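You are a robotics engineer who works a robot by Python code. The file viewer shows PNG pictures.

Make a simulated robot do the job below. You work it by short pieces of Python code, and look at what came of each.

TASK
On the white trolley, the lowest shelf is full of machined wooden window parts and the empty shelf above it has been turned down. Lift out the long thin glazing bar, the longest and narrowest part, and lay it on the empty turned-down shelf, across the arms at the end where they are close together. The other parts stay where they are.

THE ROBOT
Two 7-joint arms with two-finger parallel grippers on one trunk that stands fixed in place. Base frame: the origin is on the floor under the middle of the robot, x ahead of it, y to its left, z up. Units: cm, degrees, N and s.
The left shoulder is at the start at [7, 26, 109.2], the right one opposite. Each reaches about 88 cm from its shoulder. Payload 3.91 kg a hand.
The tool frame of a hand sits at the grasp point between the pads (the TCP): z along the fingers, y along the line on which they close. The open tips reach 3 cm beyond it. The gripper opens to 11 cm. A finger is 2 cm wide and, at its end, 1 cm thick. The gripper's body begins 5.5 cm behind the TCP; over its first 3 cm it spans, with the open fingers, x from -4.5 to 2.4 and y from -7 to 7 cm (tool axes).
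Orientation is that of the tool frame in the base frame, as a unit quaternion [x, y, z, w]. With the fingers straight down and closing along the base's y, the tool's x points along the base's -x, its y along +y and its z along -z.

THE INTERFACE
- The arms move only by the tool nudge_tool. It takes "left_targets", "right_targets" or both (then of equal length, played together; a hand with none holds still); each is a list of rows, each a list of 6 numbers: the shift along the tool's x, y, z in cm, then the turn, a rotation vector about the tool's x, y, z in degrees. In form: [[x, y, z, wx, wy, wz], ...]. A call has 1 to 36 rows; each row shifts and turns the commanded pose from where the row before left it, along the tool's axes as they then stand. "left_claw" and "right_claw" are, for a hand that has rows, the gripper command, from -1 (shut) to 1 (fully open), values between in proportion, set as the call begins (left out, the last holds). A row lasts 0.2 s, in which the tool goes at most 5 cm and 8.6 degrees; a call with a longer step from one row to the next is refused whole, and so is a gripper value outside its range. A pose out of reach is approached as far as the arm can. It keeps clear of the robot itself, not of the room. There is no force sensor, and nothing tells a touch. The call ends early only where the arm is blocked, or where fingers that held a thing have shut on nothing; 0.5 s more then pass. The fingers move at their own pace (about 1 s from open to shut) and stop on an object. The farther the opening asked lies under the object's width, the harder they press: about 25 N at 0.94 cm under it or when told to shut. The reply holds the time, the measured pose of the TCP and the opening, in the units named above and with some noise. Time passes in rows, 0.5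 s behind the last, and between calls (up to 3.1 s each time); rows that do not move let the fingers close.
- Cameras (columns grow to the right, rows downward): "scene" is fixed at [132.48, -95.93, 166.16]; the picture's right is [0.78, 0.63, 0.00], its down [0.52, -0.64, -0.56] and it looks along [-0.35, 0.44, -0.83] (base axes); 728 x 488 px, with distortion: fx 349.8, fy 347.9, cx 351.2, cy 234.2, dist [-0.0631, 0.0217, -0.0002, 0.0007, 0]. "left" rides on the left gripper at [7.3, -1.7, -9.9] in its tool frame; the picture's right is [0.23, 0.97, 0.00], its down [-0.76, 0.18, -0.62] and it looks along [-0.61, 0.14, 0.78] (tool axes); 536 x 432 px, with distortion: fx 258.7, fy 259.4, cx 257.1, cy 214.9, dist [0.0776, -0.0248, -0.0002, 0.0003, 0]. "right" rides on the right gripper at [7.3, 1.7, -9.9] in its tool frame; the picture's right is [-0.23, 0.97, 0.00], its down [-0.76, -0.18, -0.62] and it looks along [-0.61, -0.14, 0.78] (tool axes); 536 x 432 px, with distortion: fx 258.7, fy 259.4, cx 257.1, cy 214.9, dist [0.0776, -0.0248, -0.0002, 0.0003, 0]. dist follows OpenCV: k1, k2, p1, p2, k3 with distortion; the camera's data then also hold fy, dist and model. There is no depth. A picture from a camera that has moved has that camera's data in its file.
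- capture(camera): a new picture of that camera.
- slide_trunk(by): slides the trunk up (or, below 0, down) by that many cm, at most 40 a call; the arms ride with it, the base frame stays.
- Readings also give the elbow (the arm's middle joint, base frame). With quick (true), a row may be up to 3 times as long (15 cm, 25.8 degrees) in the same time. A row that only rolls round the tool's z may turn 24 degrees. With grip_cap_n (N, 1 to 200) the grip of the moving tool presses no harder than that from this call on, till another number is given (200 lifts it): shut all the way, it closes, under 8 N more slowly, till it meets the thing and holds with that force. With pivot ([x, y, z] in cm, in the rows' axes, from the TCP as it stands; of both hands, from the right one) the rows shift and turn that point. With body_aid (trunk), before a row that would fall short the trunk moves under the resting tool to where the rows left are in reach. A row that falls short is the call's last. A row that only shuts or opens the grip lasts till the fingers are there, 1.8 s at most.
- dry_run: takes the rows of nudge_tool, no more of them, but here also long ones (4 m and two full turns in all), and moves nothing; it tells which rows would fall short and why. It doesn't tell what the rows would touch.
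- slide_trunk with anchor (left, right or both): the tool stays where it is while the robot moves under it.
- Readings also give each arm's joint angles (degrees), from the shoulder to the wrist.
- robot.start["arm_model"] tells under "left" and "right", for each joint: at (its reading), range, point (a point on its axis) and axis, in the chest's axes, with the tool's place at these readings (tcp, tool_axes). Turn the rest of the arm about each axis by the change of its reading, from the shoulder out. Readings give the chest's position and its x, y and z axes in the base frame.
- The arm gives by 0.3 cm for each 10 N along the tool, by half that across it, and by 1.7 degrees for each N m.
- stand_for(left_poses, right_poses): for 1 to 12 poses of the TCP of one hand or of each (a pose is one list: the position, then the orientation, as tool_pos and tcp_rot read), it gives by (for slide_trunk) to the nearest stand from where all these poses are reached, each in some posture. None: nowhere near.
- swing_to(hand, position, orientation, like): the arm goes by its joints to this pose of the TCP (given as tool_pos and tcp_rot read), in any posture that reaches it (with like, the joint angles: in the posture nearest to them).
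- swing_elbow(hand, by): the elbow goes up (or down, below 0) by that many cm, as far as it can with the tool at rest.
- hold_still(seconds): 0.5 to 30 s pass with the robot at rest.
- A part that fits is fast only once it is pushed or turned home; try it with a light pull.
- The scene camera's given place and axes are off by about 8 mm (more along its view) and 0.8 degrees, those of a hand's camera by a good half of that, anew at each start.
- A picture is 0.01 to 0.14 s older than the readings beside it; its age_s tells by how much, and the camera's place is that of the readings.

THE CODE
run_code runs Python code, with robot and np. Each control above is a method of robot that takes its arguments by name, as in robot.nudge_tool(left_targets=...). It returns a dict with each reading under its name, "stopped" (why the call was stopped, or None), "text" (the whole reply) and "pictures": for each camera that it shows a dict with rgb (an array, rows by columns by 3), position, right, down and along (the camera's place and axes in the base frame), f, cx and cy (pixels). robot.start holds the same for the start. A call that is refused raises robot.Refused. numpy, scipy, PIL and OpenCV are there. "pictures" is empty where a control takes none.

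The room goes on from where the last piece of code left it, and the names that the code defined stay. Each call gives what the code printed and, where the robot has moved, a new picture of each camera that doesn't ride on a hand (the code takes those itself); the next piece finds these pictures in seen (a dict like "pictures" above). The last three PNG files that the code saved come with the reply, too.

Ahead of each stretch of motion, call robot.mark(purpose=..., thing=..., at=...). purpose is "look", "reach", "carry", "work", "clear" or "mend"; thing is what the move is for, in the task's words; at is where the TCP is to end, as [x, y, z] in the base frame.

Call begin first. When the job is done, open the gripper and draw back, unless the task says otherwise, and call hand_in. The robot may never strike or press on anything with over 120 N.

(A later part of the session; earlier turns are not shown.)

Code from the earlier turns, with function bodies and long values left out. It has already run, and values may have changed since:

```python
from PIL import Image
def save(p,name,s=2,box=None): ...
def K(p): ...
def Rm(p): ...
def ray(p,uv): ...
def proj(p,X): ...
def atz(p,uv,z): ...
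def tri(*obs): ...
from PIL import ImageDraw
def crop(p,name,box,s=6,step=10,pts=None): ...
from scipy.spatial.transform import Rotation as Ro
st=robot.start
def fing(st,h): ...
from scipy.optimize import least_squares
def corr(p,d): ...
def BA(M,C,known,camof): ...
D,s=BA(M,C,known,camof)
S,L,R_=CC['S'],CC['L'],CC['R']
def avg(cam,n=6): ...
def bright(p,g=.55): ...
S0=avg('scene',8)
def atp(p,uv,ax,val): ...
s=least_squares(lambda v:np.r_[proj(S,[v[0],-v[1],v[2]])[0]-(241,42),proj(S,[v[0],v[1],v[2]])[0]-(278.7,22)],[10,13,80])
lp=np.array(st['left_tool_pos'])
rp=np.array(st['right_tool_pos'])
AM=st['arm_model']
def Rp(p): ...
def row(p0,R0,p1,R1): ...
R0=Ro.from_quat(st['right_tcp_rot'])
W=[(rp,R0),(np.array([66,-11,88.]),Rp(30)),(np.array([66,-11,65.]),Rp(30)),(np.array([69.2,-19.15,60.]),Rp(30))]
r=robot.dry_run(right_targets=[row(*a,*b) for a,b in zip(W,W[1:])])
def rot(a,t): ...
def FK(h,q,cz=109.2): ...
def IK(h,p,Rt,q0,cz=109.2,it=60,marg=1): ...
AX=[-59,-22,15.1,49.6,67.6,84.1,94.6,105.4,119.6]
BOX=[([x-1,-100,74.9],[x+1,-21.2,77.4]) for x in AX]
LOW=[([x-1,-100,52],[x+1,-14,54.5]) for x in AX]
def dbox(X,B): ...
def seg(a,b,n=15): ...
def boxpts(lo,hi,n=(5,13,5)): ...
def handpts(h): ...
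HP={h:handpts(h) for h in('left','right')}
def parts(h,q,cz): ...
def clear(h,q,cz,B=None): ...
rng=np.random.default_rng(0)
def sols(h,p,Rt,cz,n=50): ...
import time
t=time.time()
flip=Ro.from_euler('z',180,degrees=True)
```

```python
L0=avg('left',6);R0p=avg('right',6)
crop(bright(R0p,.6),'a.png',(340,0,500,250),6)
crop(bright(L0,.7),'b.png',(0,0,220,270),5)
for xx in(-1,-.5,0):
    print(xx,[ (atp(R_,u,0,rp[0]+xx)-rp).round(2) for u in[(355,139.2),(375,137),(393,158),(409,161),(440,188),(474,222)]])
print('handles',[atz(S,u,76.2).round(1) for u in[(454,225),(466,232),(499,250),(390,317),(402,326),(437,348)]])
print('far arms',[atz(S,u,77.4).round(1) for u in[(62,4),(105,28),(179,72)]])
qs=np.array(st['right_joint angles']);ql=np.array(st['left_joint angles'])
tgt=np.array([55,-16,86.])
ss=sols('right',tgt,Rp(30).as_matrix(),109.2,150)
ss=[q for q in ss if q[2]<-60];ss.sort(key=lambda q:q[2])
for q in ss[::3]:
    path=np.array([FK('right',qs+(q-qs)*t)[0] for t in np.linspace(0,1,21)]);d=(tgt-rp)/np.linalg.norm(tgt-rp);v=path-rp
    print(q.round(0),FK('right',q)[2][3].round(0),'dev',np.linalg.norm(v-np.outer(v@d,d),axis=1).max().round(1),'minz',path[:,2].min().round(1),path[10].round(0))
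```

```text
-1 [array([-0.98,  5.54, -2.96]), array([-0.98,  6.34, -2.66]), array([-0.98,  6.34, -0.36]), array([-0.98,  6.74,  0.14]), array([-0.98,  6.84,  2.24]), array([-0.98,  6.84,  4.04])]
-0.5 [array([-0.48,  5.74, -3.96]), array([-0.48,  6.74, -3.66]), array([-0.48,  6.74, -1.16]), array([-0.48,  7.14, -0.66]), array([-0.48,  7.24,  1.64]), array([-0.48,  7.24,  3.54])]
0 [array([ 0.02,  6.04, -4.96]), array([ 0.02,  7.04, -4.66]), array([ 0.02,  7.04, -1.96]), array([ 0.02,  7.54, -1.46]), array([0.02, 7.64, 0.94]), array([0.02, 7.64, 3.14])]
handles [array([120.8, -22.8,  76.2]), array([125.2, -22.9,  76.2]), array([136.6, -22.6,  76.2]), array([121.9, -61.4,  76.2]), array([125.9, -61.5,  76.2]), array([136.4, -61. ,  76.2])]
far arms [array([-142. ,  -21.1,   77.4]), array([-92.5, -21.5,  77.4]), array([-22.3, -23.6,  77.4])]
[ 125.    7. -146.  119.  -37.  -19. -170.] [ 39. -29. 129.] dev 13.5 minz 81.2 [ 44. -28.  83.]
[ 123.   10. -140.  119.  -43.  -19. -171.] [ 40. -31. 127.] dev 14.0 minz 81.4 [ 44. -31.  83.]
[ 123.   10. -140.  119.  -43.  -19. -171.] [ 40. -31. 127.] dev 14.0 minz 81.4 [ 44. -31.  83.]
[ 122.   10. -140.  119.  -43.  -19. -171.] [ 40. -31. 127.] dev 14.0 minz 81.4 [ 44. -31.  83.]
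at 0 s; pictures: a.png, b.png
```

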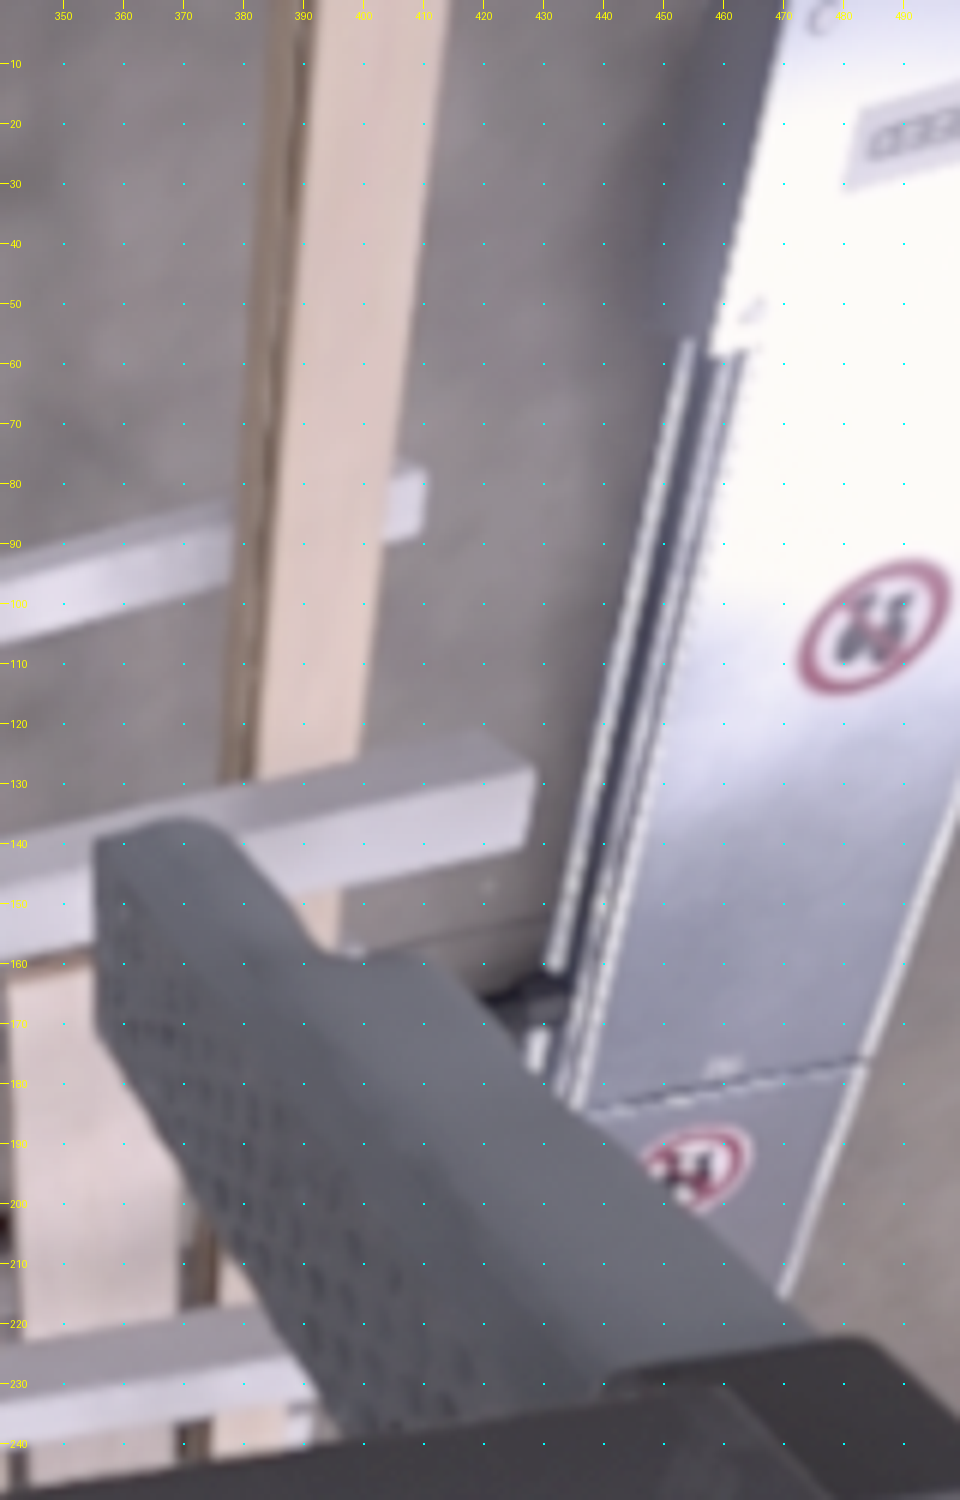

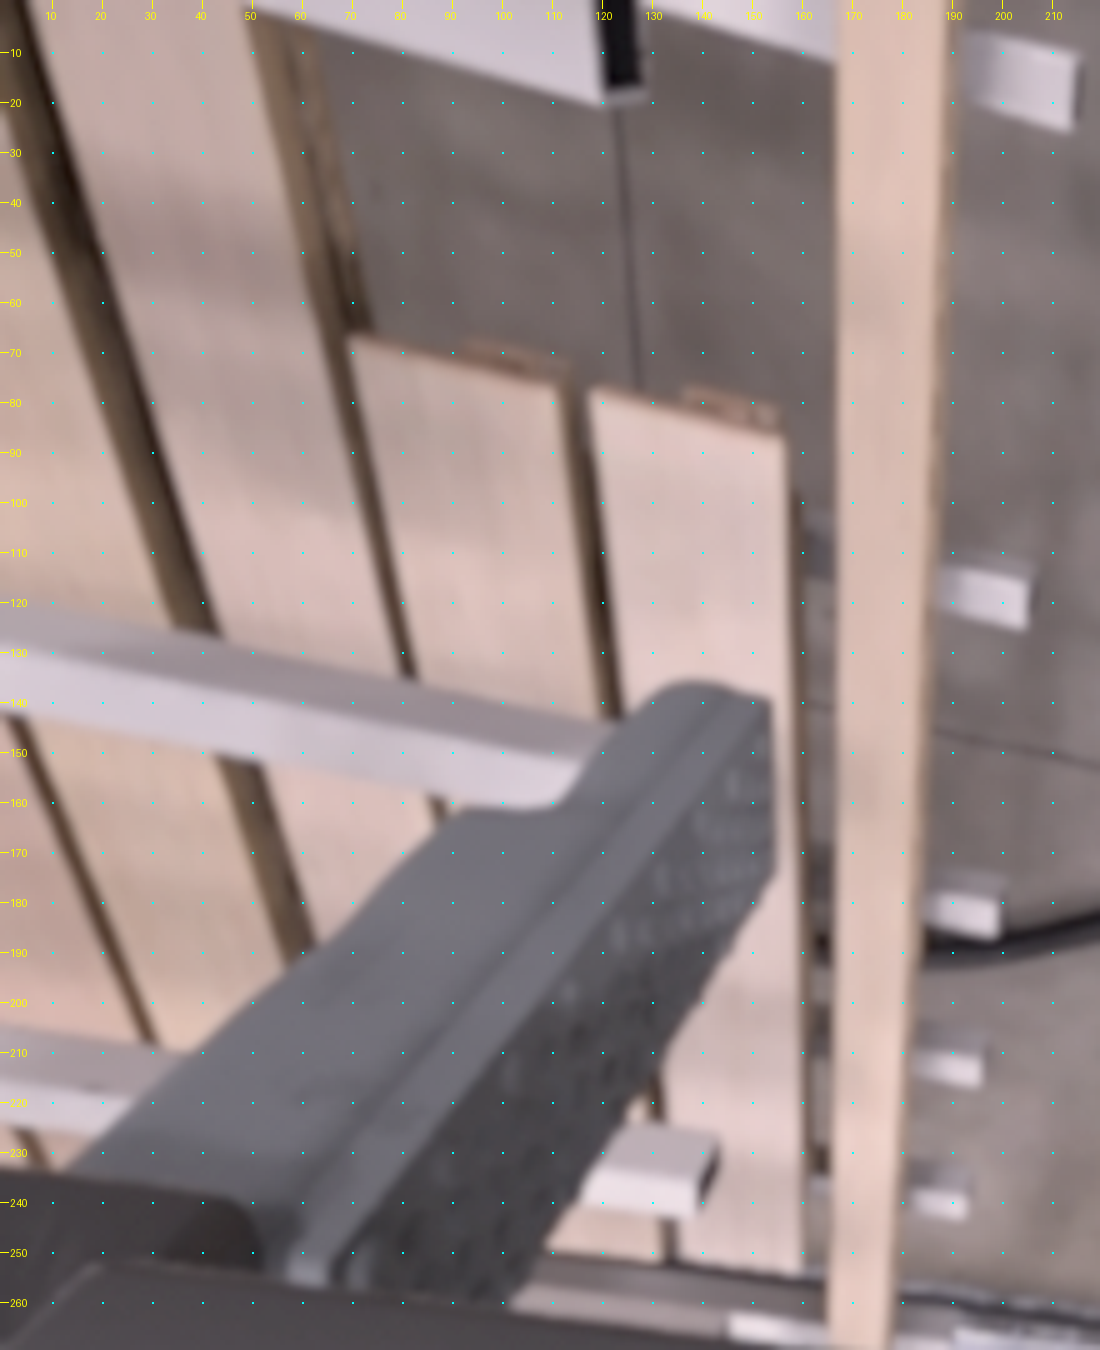

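```python
def IK3(h,p,Rt,q0,j3,cz=109.2):
    q=np.array(q0,float);q[2]=j3;idx=[0,1,3,4,5,6]
    for _ in range(60):
        P_,T,pts,ax=FK(h,q,cz);e=np.r_[p-P_,20*Ro.from_matrix(Rt@T.T).as_rotvec()]
        if np.linalg.norm(e)<.02: return q
        J=np.vstack([np.cross(ax,P_-pts).T,20*ax.T])[:,idx];dq=np.degrees(J.T@np.linalg.solve(J@J.T+.5*np.eye(6),e));q[idx]+=dq*min(1,15/abs(dq).max())
    return None
for p in([69,-19.15,60],[66.5,-19,64.5],[69,-13,63],[66,-13,74],[69,-13,74],[66,-13,86],[69,-13,86],[69,-31,86],[69,-31,83],[69,-20,98]):
    print(p)
    for j3 in(-60,-80,-100,-120,-140):
        q=IK3('right',np.array(p,float),Rp(30).as_matrix(),[80,15,-115,65,-40,-15,140],j3)
        if q is not None:
            c=clear('right',q,109.2);k=min(c,key=c.get);print('   ',q.round(0),FK('right',q)[2][3].round(0),k,c[k],'fore',c['fore'])
```

```text
[69, -19.15, 60]
    [ 50.  17. -60.  57. -38. -45.  87.] [ 36. -35.  87.] fore 1.1 fore 1.1
    [ 58.  19. -80.  57. -40. -36. 105.] [ 39. -35.  90.] j6 2.4 fore 3.3
    [  67.   17. -100.   57.  -38.  -27.  121.] [ 41. -34.  94.] wr 2.5 fore 4.8
    [  74.   14. -120.   58.  -33.  -19.  137.] [ 42. -33.  97.] wr 2.5 fore 5.3
    [  80.    8. -140.   60.  -26.  -13.  153.] [ 44. -30. 100.] wr 2.5 fore 5.1
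[66.5, -19, 64.5]
    [ 51.  22. -60.  71. -51. -51. 102.] [ 36. -38.  88.] body 0.9 fore 4.9
    [ 61.  24. -80.  71. -50. -41. 117.] [ 39. -38.  92.] body 0.9 fore 6.9
    [  71.   22. -100.   72.  -45.  -33.  130.] [ 41. -38.  97.] body 0.9 fore 7.9
    [  80.   19. -120.   74.  -39.  -25.  144.] [ 43. -35. 101.] body 0.9 fore 8.1
    [  88.   12. -140.   75.  -29.  -19.  158.] [ 44. -32. 105.] body 0.9 fore 8.1
[69, -13, 63]
    [ 52.  12. -60.  58. -43. -51.  93.] [ 38. -31.  88.] body 3.0 fore 3.6
    [ 61.  13. -80.  57. -46. -40. 112.] [ 40. -31.  92.] body 3.0 fore 6.2
    [  70.   11. -100.   58.  -44.  -30.  128.] [ 42. -30.  96.] body 3.0 fore 8.0
    [  77.    8. -120.   59.  -39.  -20.  144.] [ 44. -28.  99.] body 3.0 fore 9.2
    [  84.    2. -140.   61.  -31.  -12.  160.] [ 44. -25. 103.] body 3.0 fore 9.7
[66, -13, 74]
    [ 62.  16. -60.  76. -76. -54. 127.] [ 40. -34.  93.] body 3.6 fore 12.9
    [ 72.  18. -80.  78. -70. -42. 138.] [ 42. -35.  98.] body 3.6 fore 16.3
    [  82.   17. -100.   80.  -61.  -32.  148.] [ 44. -34. 104.] body 3.6 fore 17.9
    [  92.   13. -120.   82.  -50.  -22.  159.] [ 45. -32. 109.] body 3.6 fore 18.3
    [ 101.    5. -140.   84.  -37.  -15.  171.] [ 45. -27. 114.] body 3.6 fore 18.3
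[69, -13, 74]
    [ 64.  14. -60.  68. -70. -52. 118.] [ 41. -33.  94.] body 2.6 fore 13.3
    [ 73.  16. -80.  69. -65. -39. 130.] [ 43. -33.  99.] body 2.6 fore 16.5
    [  82.   15. -100.   71.  -58.  -28.  142.] [ 44. -33. 104.] body 2.6 fore 18.3
    [  91.   11. -120.   74.  -49.  -18.  154.] [ 45. -30. 108.] body 2.6 fore 18.9
    [  99.    4. -140.   76.  -36.  -10.  167.] [ 45. -27. 113.] body 2.6 fore 18.7
[66, -13, 86]
    [ 76.  15. -60.  80. -97. -44. 146.] [ 44. -33. 102.] body 13.5 fore 20.7
    [ 86.  18. -80.  84. -84. -32. 151.] [ 44. -35. 107.] body 13.5 fore 25.9
    [  96.   17. -100.   87.  -71.  -21.  158.] [ 44. -34. 113.] body 13.5 fore 29.4
    [ 107.   13. -120.   90.  -57.  -12.  166.] [ 43. -32. 119.] body 13.5 fore 29.5
    [ 116.    6. -140.   92.  -40.   -5.  176.] [ 42. -28. 124.] body 13.5 fore 29.2
[69, -13, 86]
    [ 77.  13. -60.  71. -90. -45. 136.] [ 44. -32. 102.] body 12.6 fore 21.3
    [ 86.  16. -80.  75. -80. -31. 143.] [ 44. -33. 107.] body 12.6 fore 26.0
    [  96.   15. -100.   78.  -69.  -19.  151.] [ 44. -33. 112.] body 12.6 fore 29.4
    [ 105.   12. -120.   81.  -55.   -9.  160.] [ 44. -31. 118.] body 12.6 fore 29.8
    [ 114.    5. -140.   84.  -39.   -1.  171.] [ 43. -27. 122.] body 12.6 fore 29.3
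[69, -31, 86]
    [ 76.  36. -60.  79. -83. -34. 121.] [ 39. -46. 103.] body 12.4 fore 23.1
    [ 85.  38. -80.  81. -73. -24. 127.] [ 39. -47. 107.] body 12.4 fore 26.8
    [  96.   38. -100.   84.  -63.  -16.  134.] [ 39. -47. 112.] body 12.4 fore 28.8
    [ 106.   35. -120.   86.  -51.   -9.  141.] [ 39. -45. 117.] body 12.4 fore 28.7
    [ 114.   29. -140.   88.  -37.   -3.  150.] [ 39. -42. 121.] body 12.4 fore 28.4
[69, -31, 83]
    [ 72.  36. -60.  78. -79. -35. 119.] [ 38. -46. 101.] body 9.5 fore 21.3
    [ 82.  38. -80.  81. -70. -26. 125.] [ 38. -47. 105.] body 9.5 fore 24.5
    [  92.   38. -100.   83.  -60.  -18.  132.] [ 39. -47. 110.] body 9.5 fore 26.0
    [ 102.   35. -120.   85.  -49.  -11.  140.] [ 39. -45. 115.] body 9.5 fore 25.9
    [ 111.   29. -140.   87.  -35.   -6.  149.] [ 40. -42. 119.] body 9.5 fore 25.6
[69, -20, 98]
    [ 90.  20. -60.  73. -99. -32. 138.] [ 43. -37. 111.] cam 23.9 fore 29.9
    [ 99.  23. -80.  78. -87. -19. 142.] [ 42. -38. 115.] cam 23.9 fore 34.6
    [ 109.   23. -100.   81.  -74.   -8.  148.] [ 41. -38. 120.] cam 23.9 fore 39.4
    [ 119.   20. -120.   85.  -60.    2.  155.] [ 40. -37. 125.] cam 23.9 fore 40.0
    [ 127.   14. -140.   88.  -42.    9.  164.] [ 38. -33. 130.] cam 23.9 fore 39.3
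at 0 s; pictures: none, as the robot has not moved
```

```python
def armdist(qr,ql_,cz=109.2):
    A=parts('right',qr,cz);B=parts('left',ql_,cz)
    return min(np.linalg.norm(X[:,None]-Y[None],axis=2).min()-r-s for X,r in A.values() for Y,s in B.values())
for tgt in([62,-15,86],[64,-15,90],[64,-15,96],[66,-16,100],[62,-22,92],[62,-25,98]):
  tgt=np.array(tgt,float)
  for j3 in(-100,-120):
    q=IK3('right',tgt,Rp(30).as_matrix(),[100,15,-115,85,-50,-15,150],j3)
    Q=[qs+(q-qs)*t for t in np.linspace(0,1,21)]
    path=np.array([FK('right',x)[0] for x in Q]);d=(tgt-rp)/np.linalg.norm(tgt-rp);v=path-rp
    print(tgt,q.round(0),'dev',np.linalg.norm(v-np.outer(v@d,d),axis=1).max().round(1),'low',path[path[:,2].argmin()].round(0),'clr',min(min(clear('right',x,109.2).values()) for x in Q),'left',round(min(armdist(x,ql) for x in Q),1))
for p in([69,-19.15,60],[69,-13,63],[69,-13,86]):
    print(p,armdist(IK3('right',np.array(p,float),Rp(30).as_matrix(),[80,15,-115,65,-40,-15,140],-115),ql))
RL=Ro.from_quat(st['left_tcp_rot'])
for tl,yw in(([50,15,104],0),([48,18,104],20),([48,18,104],-20)):
    Rt=Ro.from_euler('z',yw,degrees=True)*RL
    q=ql
    for t in np.linspace(0,1,11): q,e=IK('left',lp+(np.array(tl)-lp)*t,(Ro.from_euler('z',yw*t,degrees=True)*RL).as_matrix(),q)
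    print(tl,yw,q.round(0),e,robot.dry_run(left_targets=[row(lp,RL,tl,Rt)])['text'])
```

```text
[ 62. -15.  86.] [  97.   22. -100.   99.  -75.  -24.  166.] dev 18.7 low [ 52. -30.  79.] clr 4.1 left 0.5
[ 62. -15.  86.] [ 109.   18. -120.  101.  -59.  -17.  171.] dev 17.1 low [ 52. -25.  80.] clr 3.4 left 0.1
[ 64. -15.  90.] [ 102.   21. -100.   95.  -75.  -18.  162.] dev 18.5 low [ 52. -34.  82.] clr 5.9 left -0.1
[ 64. -15.  90.] [ 113.   17. -120.   97.  -59.  -11.  169.] dev 17.0 low [ 52. -28.  82.] clr 5.1 left -0.0
[ 64. -15.  96.] [ 109.   21. -100.   94.  -77.  -11.  163.] dev 17.5 low [ 51. -37.  85.] clr 9.0 left -1.8
[ 64. -15.  96.] [ 120.   17. -120.   97.  -60.   -3.  169.] dev 16.1 low [ 51. -31.  86.] clr 8.2 left -1.8
[ 66. -16. 100.] [ 113.   20. -100.   87.  -77.   -6.  157.] dev 17.6 low [ 53. -38.  87.] clr 10.3 left 1.0
[ 66. -16. 100.] [ 123.   17. -120.   91.  -61.    3.  164.] dev 16.4 low [ 53. -32.  87.] clr 9.3 left 0.7
[ 62. -22.  92.] [ 105.   32. -100.  103.  -75.  -17.  160.] dev 16.8 low [ 50. -37.  84.] clr 8.7 left 5.3
[ 62. -22.  92.] [ 116.   28. -120.  105.  -60.  -11.  165.] dev 15.7 low [ 50. -32.  84.] clr 7.7 left 5.2
[ 62. -25.  98.] [ 112.   35. -100.  103.  -77.   -9.  157.] dev 15.6 low [ 50. -39.  88.] clr 12.1 left 8.3
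[ 62. -25.  98.] [ 124.   32. -120.  105.  -62.   -4.  161.] dev 14.9 low [ 49. -37.  88.] clr 10.9 left 8.2
[69, -19.15, 60] 21.17602877632826
[69, -13, 63] 16.087349709800694
[69, -13, 86] -1.9859413849529048
[50, 15, 104] 0 [ 149.    6. -146.  107.  -30.   44. -171.] 1.5500952584488032 left hand would fall short: row 1 (row 1: joint 3, 7 at its end (1 is at the shoulder); short by 2.7 cm and 0.0 degrees; another posture of the arm reaches the last pose; with body_aid the robot looks for a place from which the rows are in reach)
[48, 18, 104] 20 [ 147.   15. -139.  110.  -44.   42. -161.] 0.00033368488564600055 every row is in reach
[48, 18, 104] -20 [ 155.    6. -146.  119.  -27.   34. -171.] 7.587578378253191 left hand would fall short: row 1 (row 1: joint 3, 7 at its end (1 is at the shoulder); short by 12.3 cm and 11.0 degrees; another posture of the arm reaches the last pose; with body_aid the robot looks for a place from which the rows are in reach)
at 0 s; pictures: scene
```

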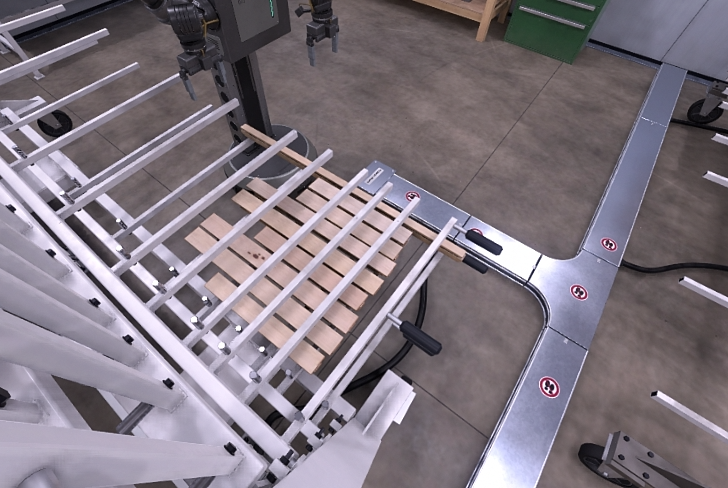

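```python
from scipy.spatial.transform import Slerp
CMD={'left':(lp.copy(),RL),'right':(rp.copy(),R0)}
def show(r):
    print({k:r[k] for k in r if k not in('text','pictures','chest axes')})
def rows_for(h,poses):
    W=[CMD[h]]+poses;return [row(*a,*b) for a,b in zip(W,W[1:])]
def line(h,p1,R1,n):
    p0,Ra=CMD[h];sl=Slerp([0,1],Ro.concatenate([Ra,R1]));ts=np.linspace(0,1,n+1)[1:];ts=.5*ts+.5*(1-np.cos(np.pi*ts))/2
    return [(p0+(np.array(p1,float)-p0)*t,sl(min(t,1))) for t in ts]
def go(h,poses,**kw):
    rows=rows_for(h,poses);d=robot.dry_run(**{h+'_targets':rows})['text']
    if 'every row' not in d: print('NOT MOVED',d);return None
    r=robot.nudge_tool(**{h+'_targets':rows},**kw);CMD[h]=poses[-1];show(r);return r
robot.mark(purpose='clear',thing='left hand out of the way of the glazing bar lift',at=[50,14,104.1])
r=go('left',line('left',[50,14,104.1],Ro.from_euler('z',20,degrees=True)*RL,7))
if r and not r['stopped']:
    tgt=np.array([64,-17,91.]);q=IK3('right',tgt,Rp(30).as_matrix(),[100,15,-115,85,-50,-15,150],-116);print(q)
    robot.mark(purpose='reach',thing='glazing bar',at=[68.5,-19.15,60])
    try:
        r=robot.swing_to(hand='right',position=list(tgt),orientation=list(Rp(30).as_quat()),like=list(q));show(r);print(r['text'])
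    except robot.Refused as e: print('refused',e)
```

```text
{'stopped': None, 't': 1.9, 'left_tool_pos': [49.98, 13.92, 104.25], 'left_tcp_rot': [-0.174, 0.985, -0.001, 0.0], 'left_gripper_width': 10.99, 'left_joint angles': [144.6, 9.6, -136.7, 104.1, -43.8, 44.3, -159.5], 'left_elbow': [30.38, 30.05, 138.49], 'right_tool_pos': [36.69, -43.64, 104.65], 'right_tcp_rot': [0.001, 1.0, 0.001, 0.0], 'right_gripper_width': 11.0, 'right_joint angles': [-6.1, 138.0, 11.2, 124.9, -59.1, 38.3, 143.6], 'right_elbow': [13.13, -50.86, 137.0], "left joints allow a turn about the tool's z of": [10.0, -340.0], 'trunk travel left (down, up)': [-60.2, 33.8], 'chest position': [-0.04, -0.03, 109.25]}
[ 111.91373813   21.11588649 -116.           97.79780108  -62.20063356
  -11.23537659  165.6403041 ]
{'stopped': None, 't': 6.6, 'left_tool_pos': [50.0, 13.93, 104.23], 'left_tcp_rot': [-0.174, 0.985, 0.0, 0.0], 'left_gripper_width': 10.99, 'left_joint angles': [144.7, 9.5, -136.9, 104.1, -43.7, 44.4, -159.6], 'left_elbow': [30.38, 30.05, 138.49], 'right_tool_pos': [64.07, -17.0, 90.97], 'right_tcp_rot': [0.0, 0.966, -0.001, 0.26], 'right_gripper_width': 11.0, 'right_joint angles': [112.5, 20.7, -117.1, 98.0, -61.4, -11.1, 166.1], 'right_elbow': [41.17, -37.07, 121.69], 'trunk travel left (down, up)': [-60.2, 33.8], 'chest position': [-0.03, -0.03, 109.23]}
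t: 6.6
left_tool_pos: [50.0, 13.93, 104.23]
left_tcp_rot: [-0.174, 0.985, 0.0, 0.0]
left_gripper_width: 10.99
left_joint angles: [144.7, 9.5, -136.9, 104.1, -43.7, 44.4, -159.6]
left_elbow: [30.38, 30.05, 138.49]
right_tool_pos: [64.07, -17.0, 90.97]
right_tcp_rot: [0.0, 0.966, -0.001, 0.26]
right_gripper_width: 11.0
right_joint angles: [112.5, 20.7, -117.1, 98.0, -61.4, -11.1, 166.1]
right_elbow: [41.17, -37.07, 121.69]
trunk travel left (down, up): [-60.2, 33.8]
chest position: [-0.03, -0.03, 109.23]
chest axes: [[1.0, 0.0, -0.0002], [0.0, 1.0, 0.0001], [0.0002, -0.0001, 1.0]]
at 7 s; pictures: scene
```

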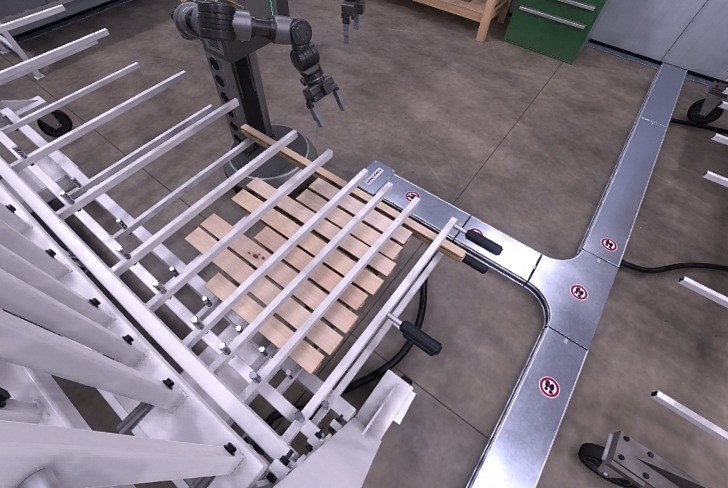

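```python
CMD['right']=(tgt,Rp(30));r1=r
S1=avg('scene');R1=avg('right');L1=avg('left')
def edges(lo,hi,n=30):
    out=[]
    for a in range(3):
        b,c=[i for i in range(3) if i!=a]
        for u in(lo[b],hi[b]):
            for v in(lo[c],hi[c]):
                X=np.zeros((n,3));X[:,a]=np.linspace(lo[a],hi[a],n);X[:,b]=u;X[:,c]=v;out.append(X)
    return out
def over(p,name,boxes,s=3,box=None,g=.8):
    box=box or (0,0,p['rgb'].shape[1],p['rgb'].shape[0])
    im=Image.fromarray(bright(p,g)['rgb']).crop(box);im=im.resize((im.width*s,im.height*s),Image.BICUBIC);d=ImageDraw.Draw(im)
    for lo,hi,col in boxes:
        for X in edges(lo,hi,60):
            c=(X-p['position'])@Rm(p).T;ok=(c[:,2]>1)&(np.hypot(c[:,0],c[:,1])<1.4*c[:,2])
            if ok.sum()>1:
                for u in (proj(p,X[ok])-box[:2]+.5)*s: d.point(tuple(u),fill=col);d.point(tuple(u+[1,0]),fill=col)
    im.save(name)
BAR=([10.9,-20.8,60],[127.45,-17.55,60],'red')
MB=[BAR,([61.7,-29.3,59.9],[107.5,-22.6,59.9],'blue')]+[([a[0],-50,a[2]],b,'lime') for a,b in BOX]+[([a[0],-17,54.5],b,'yellow') for a,b in LOW]
over(R1,'a.png',MB,3,(0,0,536,320));over(L1,'c.png',MB,3,(0,0,300,320))
q=np.array(r['right_joint angles']);p,T,pts,ax=FK('right',q);print(p,pts.round(1))
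crop(bright(S1),'b.png',(220,0,380,140),8,pts=proj(S1,np.vstack([pts[3:],fing(r,'right')])))
print([350/((x-S['position'])@S['along']) for x in pts])
```

```text
[ 63.99439781 -16.93609846  90.99368339] [[  7.  -18.8 109.2]
 [  7.  -26.  109.2]
 [ 16.8 -30.  113.3]
 [ 41.1 -36.8 121.8]
 [ 51.9 -17.2 114.7]
 [ 54.4 -16.9 107.4]
 [ 57.2 -16.9 102.7]]
[np.float64(2.793740379545384), np.float64(2.868665196630244), np.float64(3.082508651989566), np.float64(3.673925945857302), np.float64(3.2906992580167693), np.float64(3.133497873257682), np.float64(3.0514425045414284)]
at 7 s; pictures: a.png, c.png, b.png
```

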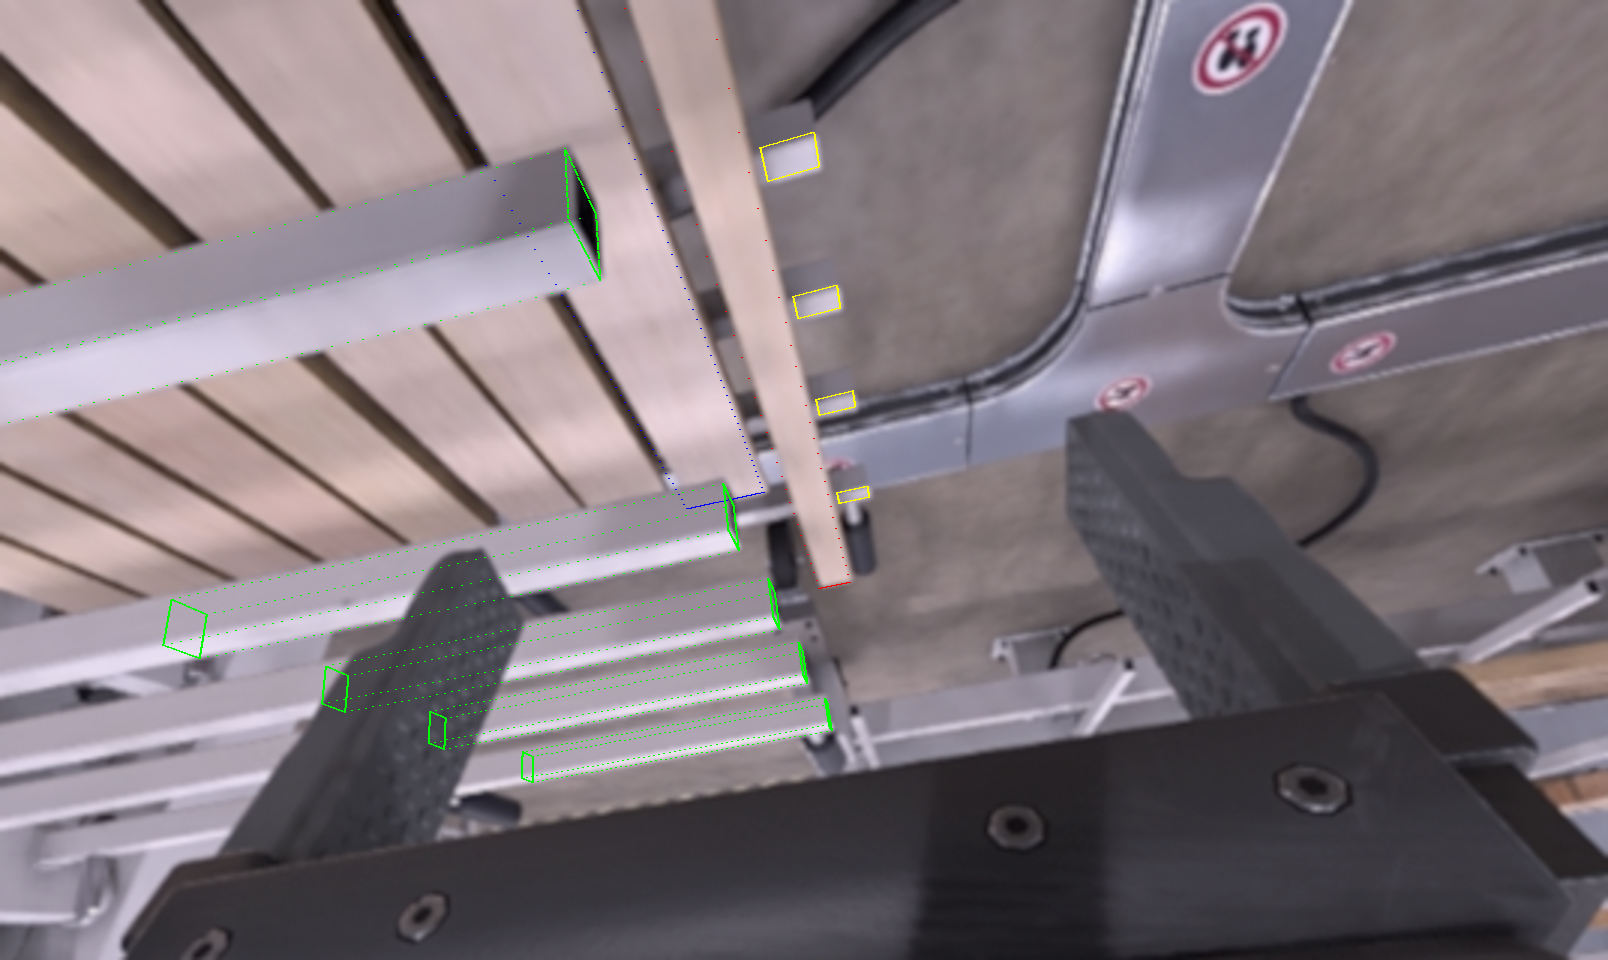

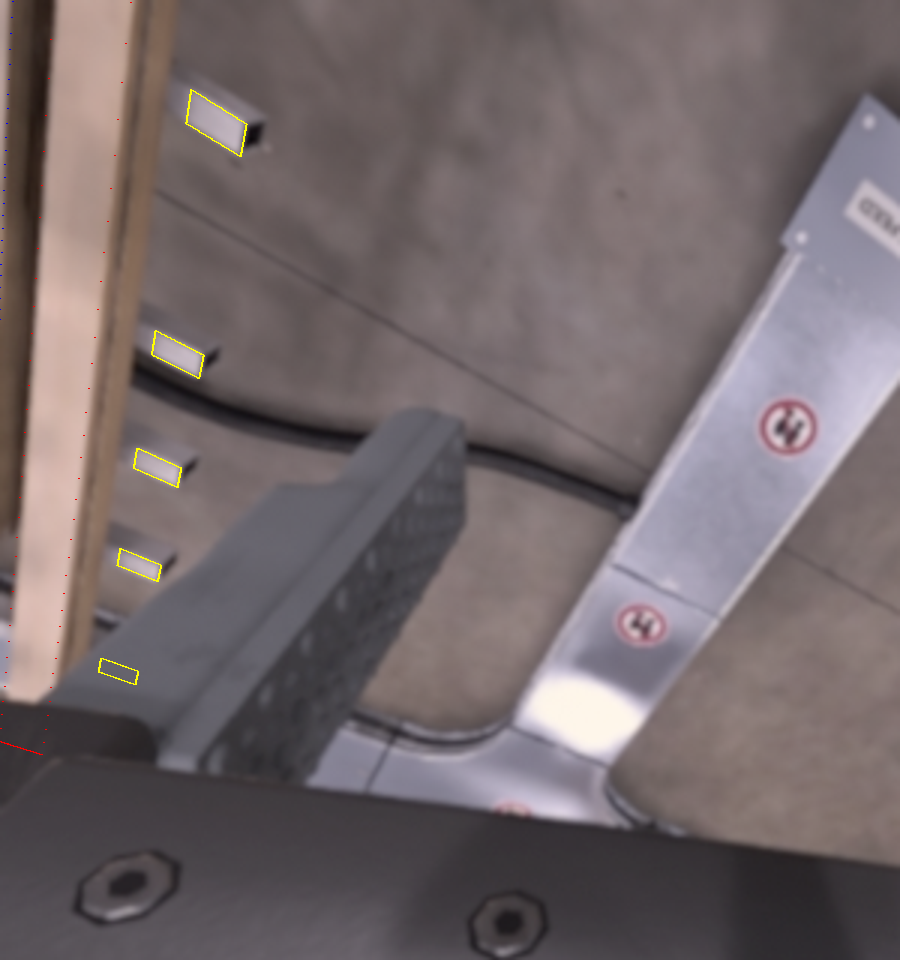

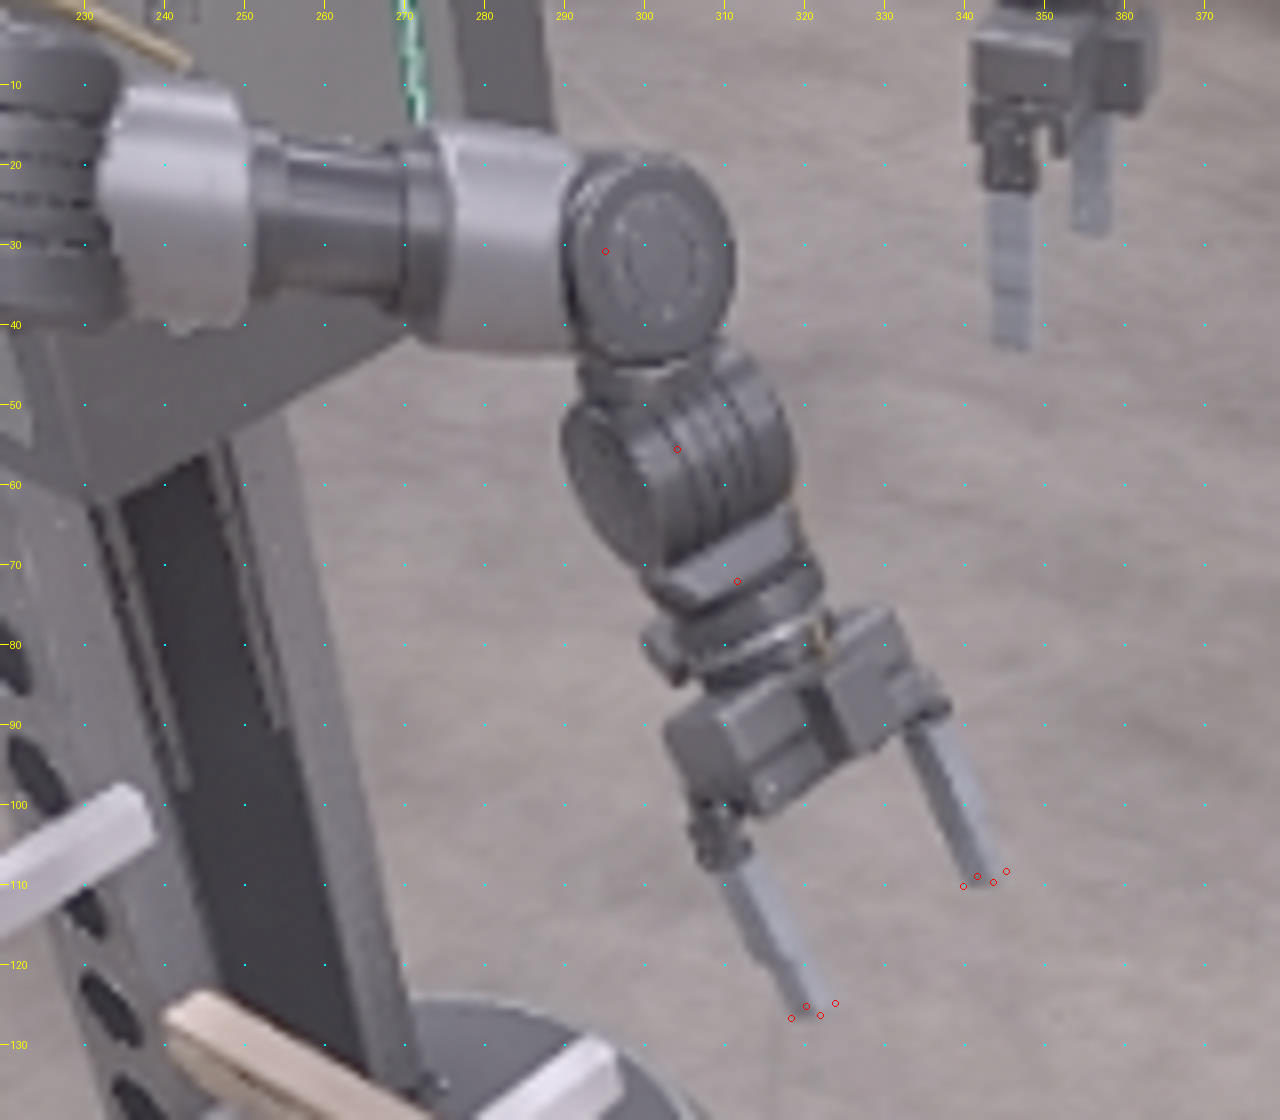

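```python
from scipy.interpolate import PchipInterpolator
def cyl(c,a,r,h):
    a=a/np.linalg.norm(a);u=np.cross(a,[.3,.5,.81]);u/=np.linalg.norm(u);v=np.cross(a,u)
    return np.array([c+a*s+rr*(np.cos(t)*u+np.sin(t)*v) for s,rr in[(-h,r/2),(-h,r),(-h/2,r),(0,r),(h/2,r),(h,r),(h,r/2)] for t in np.linspace(0,2*np.pi,20,endpoint=False)])
def parts(h,q,cz):
    p,T,pts,ax=FK(h,q,cz)
    return dict(up=(seg(pts[1],pts[3],25),5),fore=(seg(pts[3],pts[4]),4.4),j5=(cyl(pts[4],ax[4],3.9,3.4),0),j6=(cyl(pts[5],ax[5],3.9,3.3),0),wr=(seg(pts[5],p-12*T[:,2],8),3.7),body=(HP[h]['body']@T.T+p,0),cam=(HP[h]['cam']@T.T+p,0),fing=(boxpts([-1,-3.6,-5.5],[1,3.6,3],(2,2,9))@T.T+p,0))
def curve(way,n,ease=.6):
    W=np.array([CMD['right'][0]]+way,float);s=np.r_[0,np.cumsum(np.linalg.norm(np.diff(W,axis=0),axis=1))];f=PchipInterpolator(s,W)
    ts=np.linspace(0,1,n+1)[1:];ts=(1-ease)*ts+ease*(1-np.cos(np.pi*ts))/2
    return f(ts*s[-1])
for pit in(30,32,34):
  for j3 in(-90,-105,-117,-135):
    q=IK3('right',np.array([68.5,-19.1,60]),Rp(pit).as_matrix(),[80,15,-115,65,-40,-15,140],j3);print(pit,j3,clear('right',q,109.2))
path=curve([[63,-16.6,80],[63.2,-16.8,72],[64.4,-18.3,66.5],[65.5,-19.05,63.8]],14)
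for p in list(path)+[np.array([67,-19.05,61.9])]:
    q=IK3('right',p,Rp(30).as_matrix(),[80,15,-115,65,-40,-15,140],-117);print(p.round(1),q.round(0),clear('right',q,109.2))
print(robot.dry_run(right_targets=rows_for('right',[(p,Rp(30)) for p in path]))['text'])
```

```text
30 -90 {'up': 12.3, 'fore': 3.6, 'j5': 4.2, 'j6': 2.8, 'wr': 2.5, 'body': 4.0, 'cam': 8.3, 'fing': 2.5}
30 -105 {'up': 14.0, 'fore': 4.4, 'j5': 4.2, 'j6': 2.9, 'wr': 2.5, 'body': 4.0, 'cam': 8.3, 'fing': 2.5}
30 -117 {'up': 15.6, 'fore': 4.7, 'j5': 4.0, 'j6': 3.3, 'wr': 2.5, 'body': 4.0, 'cam': 8.3, 'fing': 2.5}
30 -135 {'up': 18.1, 'fore': 4.6, 'j5': 3.8, 'j6': 3.6, 'wr': 2.5, 'body': 4.0, 'cam': 8.3, 'fing': 2.5}
32 -90 {'up': 12.2, 'fore': 2.8, 'j5': 3.5, 'j6': 3.3, 'wr': 2.9, 'body': 4.0, 'cam': 8.6, 'fing': 2.5}
32 -105 {'up': 13.9, 'fore': 3.7, 'j5': 3.4, 'j6': 3.2, 'wr': 2.9, 'body': 4.0, 'cam': 8.6, 'fing': 2.5}
32 -117 {'up': 15.5, 'fore': 4.0, 'j5': 3.4, 'j6': 3.1, 'wr': 2.9, 'body': 4.0, 'cam': 8.6, 'fing': 2.5}
32 -135 {'up': 18.0, 'fore': 4.0, 'j5': 3.2, 'j6': 3.0, 'wr': 2.9, 'body': 4.0, 'cam': 8.6, 'fing': 2.5}
34 -90 {'up': 12.0, 'fore': 2.1, 'j5': 2.6, 'j6': 2.7, 'wr': 3.4, 'body': 4.1, 'cam': 8.4, 'fing': 2.6}
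34 -105 {'up': 13.7, 'fore': 2.9, 'j5': 2.7, 'j6': 2.7, 'wr': 3.4, 'body': 4.1, 'cam': 8.4, 'fing': 2.6}
34 -117 {'up': 15.3, 'fore': 3.3, 'j5': 2.7, 'j6': 2.6, 'wr': 3.4, 'body': 4.1, 'cam': 8.4, 'fing': 2.6}
34 -135 {'up': 17.9, 'fore': 3.3, 'j5': 2.6, 'j6': 2.5, 'wr': 3.4, 'body': 4.1, 'cam': 8.4, 'fing': 2.6}
[ 63.8 -16.9  90. ] [ 111.   21. -117.   98.  -61.  -12.  166.] {'up': 27.6, 'fore': 32.2, 'j5': 32.0, 'j6': 25.1, 'wr': 20.8, 'body': 17.9, 'cam': 15.7, 'fing': 9.8}
[ 63.6 -16.8  88.6] [ 110.   21. -117.   98.  -61.  -14.  166.] {'up': 27.6, 'fore': 30.9, 'j5': 30.7, 'j6': 23.7, 'wr': 19.4, 'body': 16.7, 'cam': 14.4, 'fing': 8.5}
[ 63.4 -16.8  86.8] [ 107.   21. -117.   99.  -60.  -16.  166.] {'up': 27.6, 'fore': 29.2, 'j5': 29.1, 'j6': 21.9, 'wr': 17.7, 'body': 15.2, 'cam': 12.7, 'fing': 6.9}
[ 63.2 -16.7  84.7] [ 105.   21. -117.   98.  -60.  -18.  166.] {'up': 27.6, 'fore': 27.2, 'j5': 27.2, 'j6': 19.8, 'wr': 15.7, 'body': 13.4, 'cam': 10.8, 'fing': 5.1}
[ 63.1 -16.6  82.3] [ 102.   21. -117.   98.  -59.  -21.  165.] {'up': 27.6, 'fore': 24.9, 'j5': 25.1, 'j6': 17.4, 'wr': 13.5, 'body': 11.4, 'cam': 8.7, 'fing': 3.2}
[ 63.  -16.6  79.8] [  99.   21. -117.   96.  -57.  -24.  164.] {'up': 27.4, 'fore': 22.4, 'j5': 22.7, 'j6': 14.8, 'wr': 11.3, 'body': 9.4, 'cam': 6.7, 'fing': 1.6}
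[ 63.  -16.6  77.1] [  95.   21. -117.   94.  -55.  -26.  161.] {'up': 27.1, 'fore': 19.7, 'j5': 20.2, 'j6': 12.1, 'wr': 9.1, 'body': 7.1, 'cam': 5.0, 'fing': 1.5}
[ 63.1 -16.7  74.4] [  92.   20. -117.   92.  -53.  -28.  159.] {'up': 26.7, 'fore': 17.1, 'j5': 17.6, 'j6': 9.5, 'wr': 7.1, 'body': 5.1, 'cam': 4.3, 'fing': 2.5}
[ 63.2 -16.8  71.9] [  88.   20. -117.   90.  -51.  -29.  156.] {'up': 24.8, 'fore': 14.6, 'j5': 15.1, 'j6': 7.1, 'wr': 5.6, 'body': 3.6, 'cam': 3.9, 'fing': 3.6}
[ 63.5 -17.3  69.6] [  85.   20. -117.   87.  -48.  -30.  153.] {'up': 23.0, 'fore': 12.2, 'j5': 12.7, 'j6': 5.0, 'wr': 4.6, 'body': 2.7, 'cam': 3.3, 'fing': 4.3}
[ 64.1 -18.   67.6] [  83.   21. -117.   83.  -45.  -30.  149.] {'up': 21.5, 'fore': 10.2, 'j5': 10.7, 'j6': 3.4, 'wr': 3.8, 'body': 1.9, 'cam': 2.7, 'fing': 4.9}
[ 64.6 -18.4  66. ] [  81.   21. -117.   80.  -43.  -29.  146.] {'up': 20.3, 'fore': 8.6, 'j5': 9.0, 'j6': 2.6, 'wr': 3.3, 'body': 1.9, 'cam': 2.5, 'fing': 5.4}
[ 65.1 -18.8  64.7] [  79.   20. -117.   77.  -41.  -29.  144.] {'up': 19.4, 'fore': 7.5, 'j5': 7.7, 'j6': 2.3, 'wr': 2.9, 'body': 2.0, 'cam': 3.1, 'fing': 6.0}
[ 65.5 -19.   63.8] [  78.   20. -117.   75.  -39.  -28.  142.] {'up': 18.7, 'fore': 6.7, 'j5': 6.8, 'j6': 2.2, 'wr': 2.8, 'body': 2.1, 'cam': 3.8, 'fing': 6.2}
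[ 67.  -19.   61.9] [  76.   18. -117.   68.  -37.  -25.  138.] {'up': 17.2, 'fore': 5.5, 'j5': 5.2, 'j6': 2.6, 'wr': 2.8, 'body': 2.2, 'cam': 6.0, 'fing': 4.3}
every row is in reach
at 7 s; pictures: scene
```

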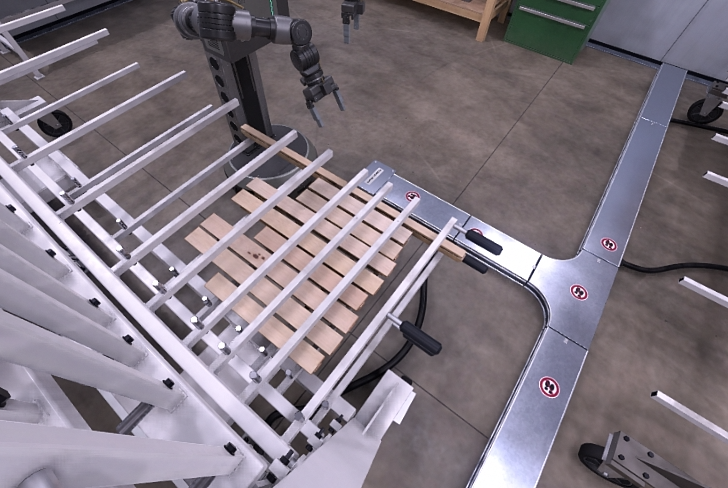

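```python
RG=Rp(30)
path=curve([[62.8,-16.0,80],[63.1,-16.2,72],[64.4,-17.7,66.5],[65.6,-19.05,63.8]],14)
robot.mark(purpose='reach',thing='glazing bar',at=[68.5,-19.1,60])
r=go('right',[(p,RG) for p in path],right_claw=4.2/5.5-1)
S2=avg('scene');R2=avg('right')
over(R2,'a.png',MB,3,(0,0,536,320));crop(bright(S2,.7),'b.png',(230,40,400,220),6)
print(clear('right',r['right_joint angles'],r['chest position'][2]))
```

```text
{'stopped': None, 't': 9.9, 'left_tool_pos': [49.99, 13.93, 104.22], 'left_tcp_rot': [-0.174, 0.985, 0.0, 0.001], 'left_gripper_width': 10.99, 'left_joint angles': [144.7, 9.5, -136.9, 104.1, -43.7, 44.4, -159.6], 'left_elbow': [30.38, 30.05, 138.49], 'right_tool_pos': [65.38, -19.14, 63.88], 'right_tcp_rot': [0.0, 0.966, -0.001, 0.259], 'right_gripper_width': 4.14, 'right_joint angles': [78.4, 20.0, -117.4, 75.6, -39.3, -28.0, 142.4], 'right_elbow': [42.45, -36.24, 100.72], "right joints allow a turn about the tool's z of": [200.0, -330.0], 'trunk travel left (down, up)': [-60.2, 33.8], 'chest position': [-0.03, -0.03, 109.22]}
{'up': 18.9, 'fore': 6.8, 'j5': 6.9, 'j6': 2.2, 'wr': 2.7, 'body': 2.1, 'cam': 3.7, 'fing': 6.3}
at 10 s; pictures: scene, a.png, b.png
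```

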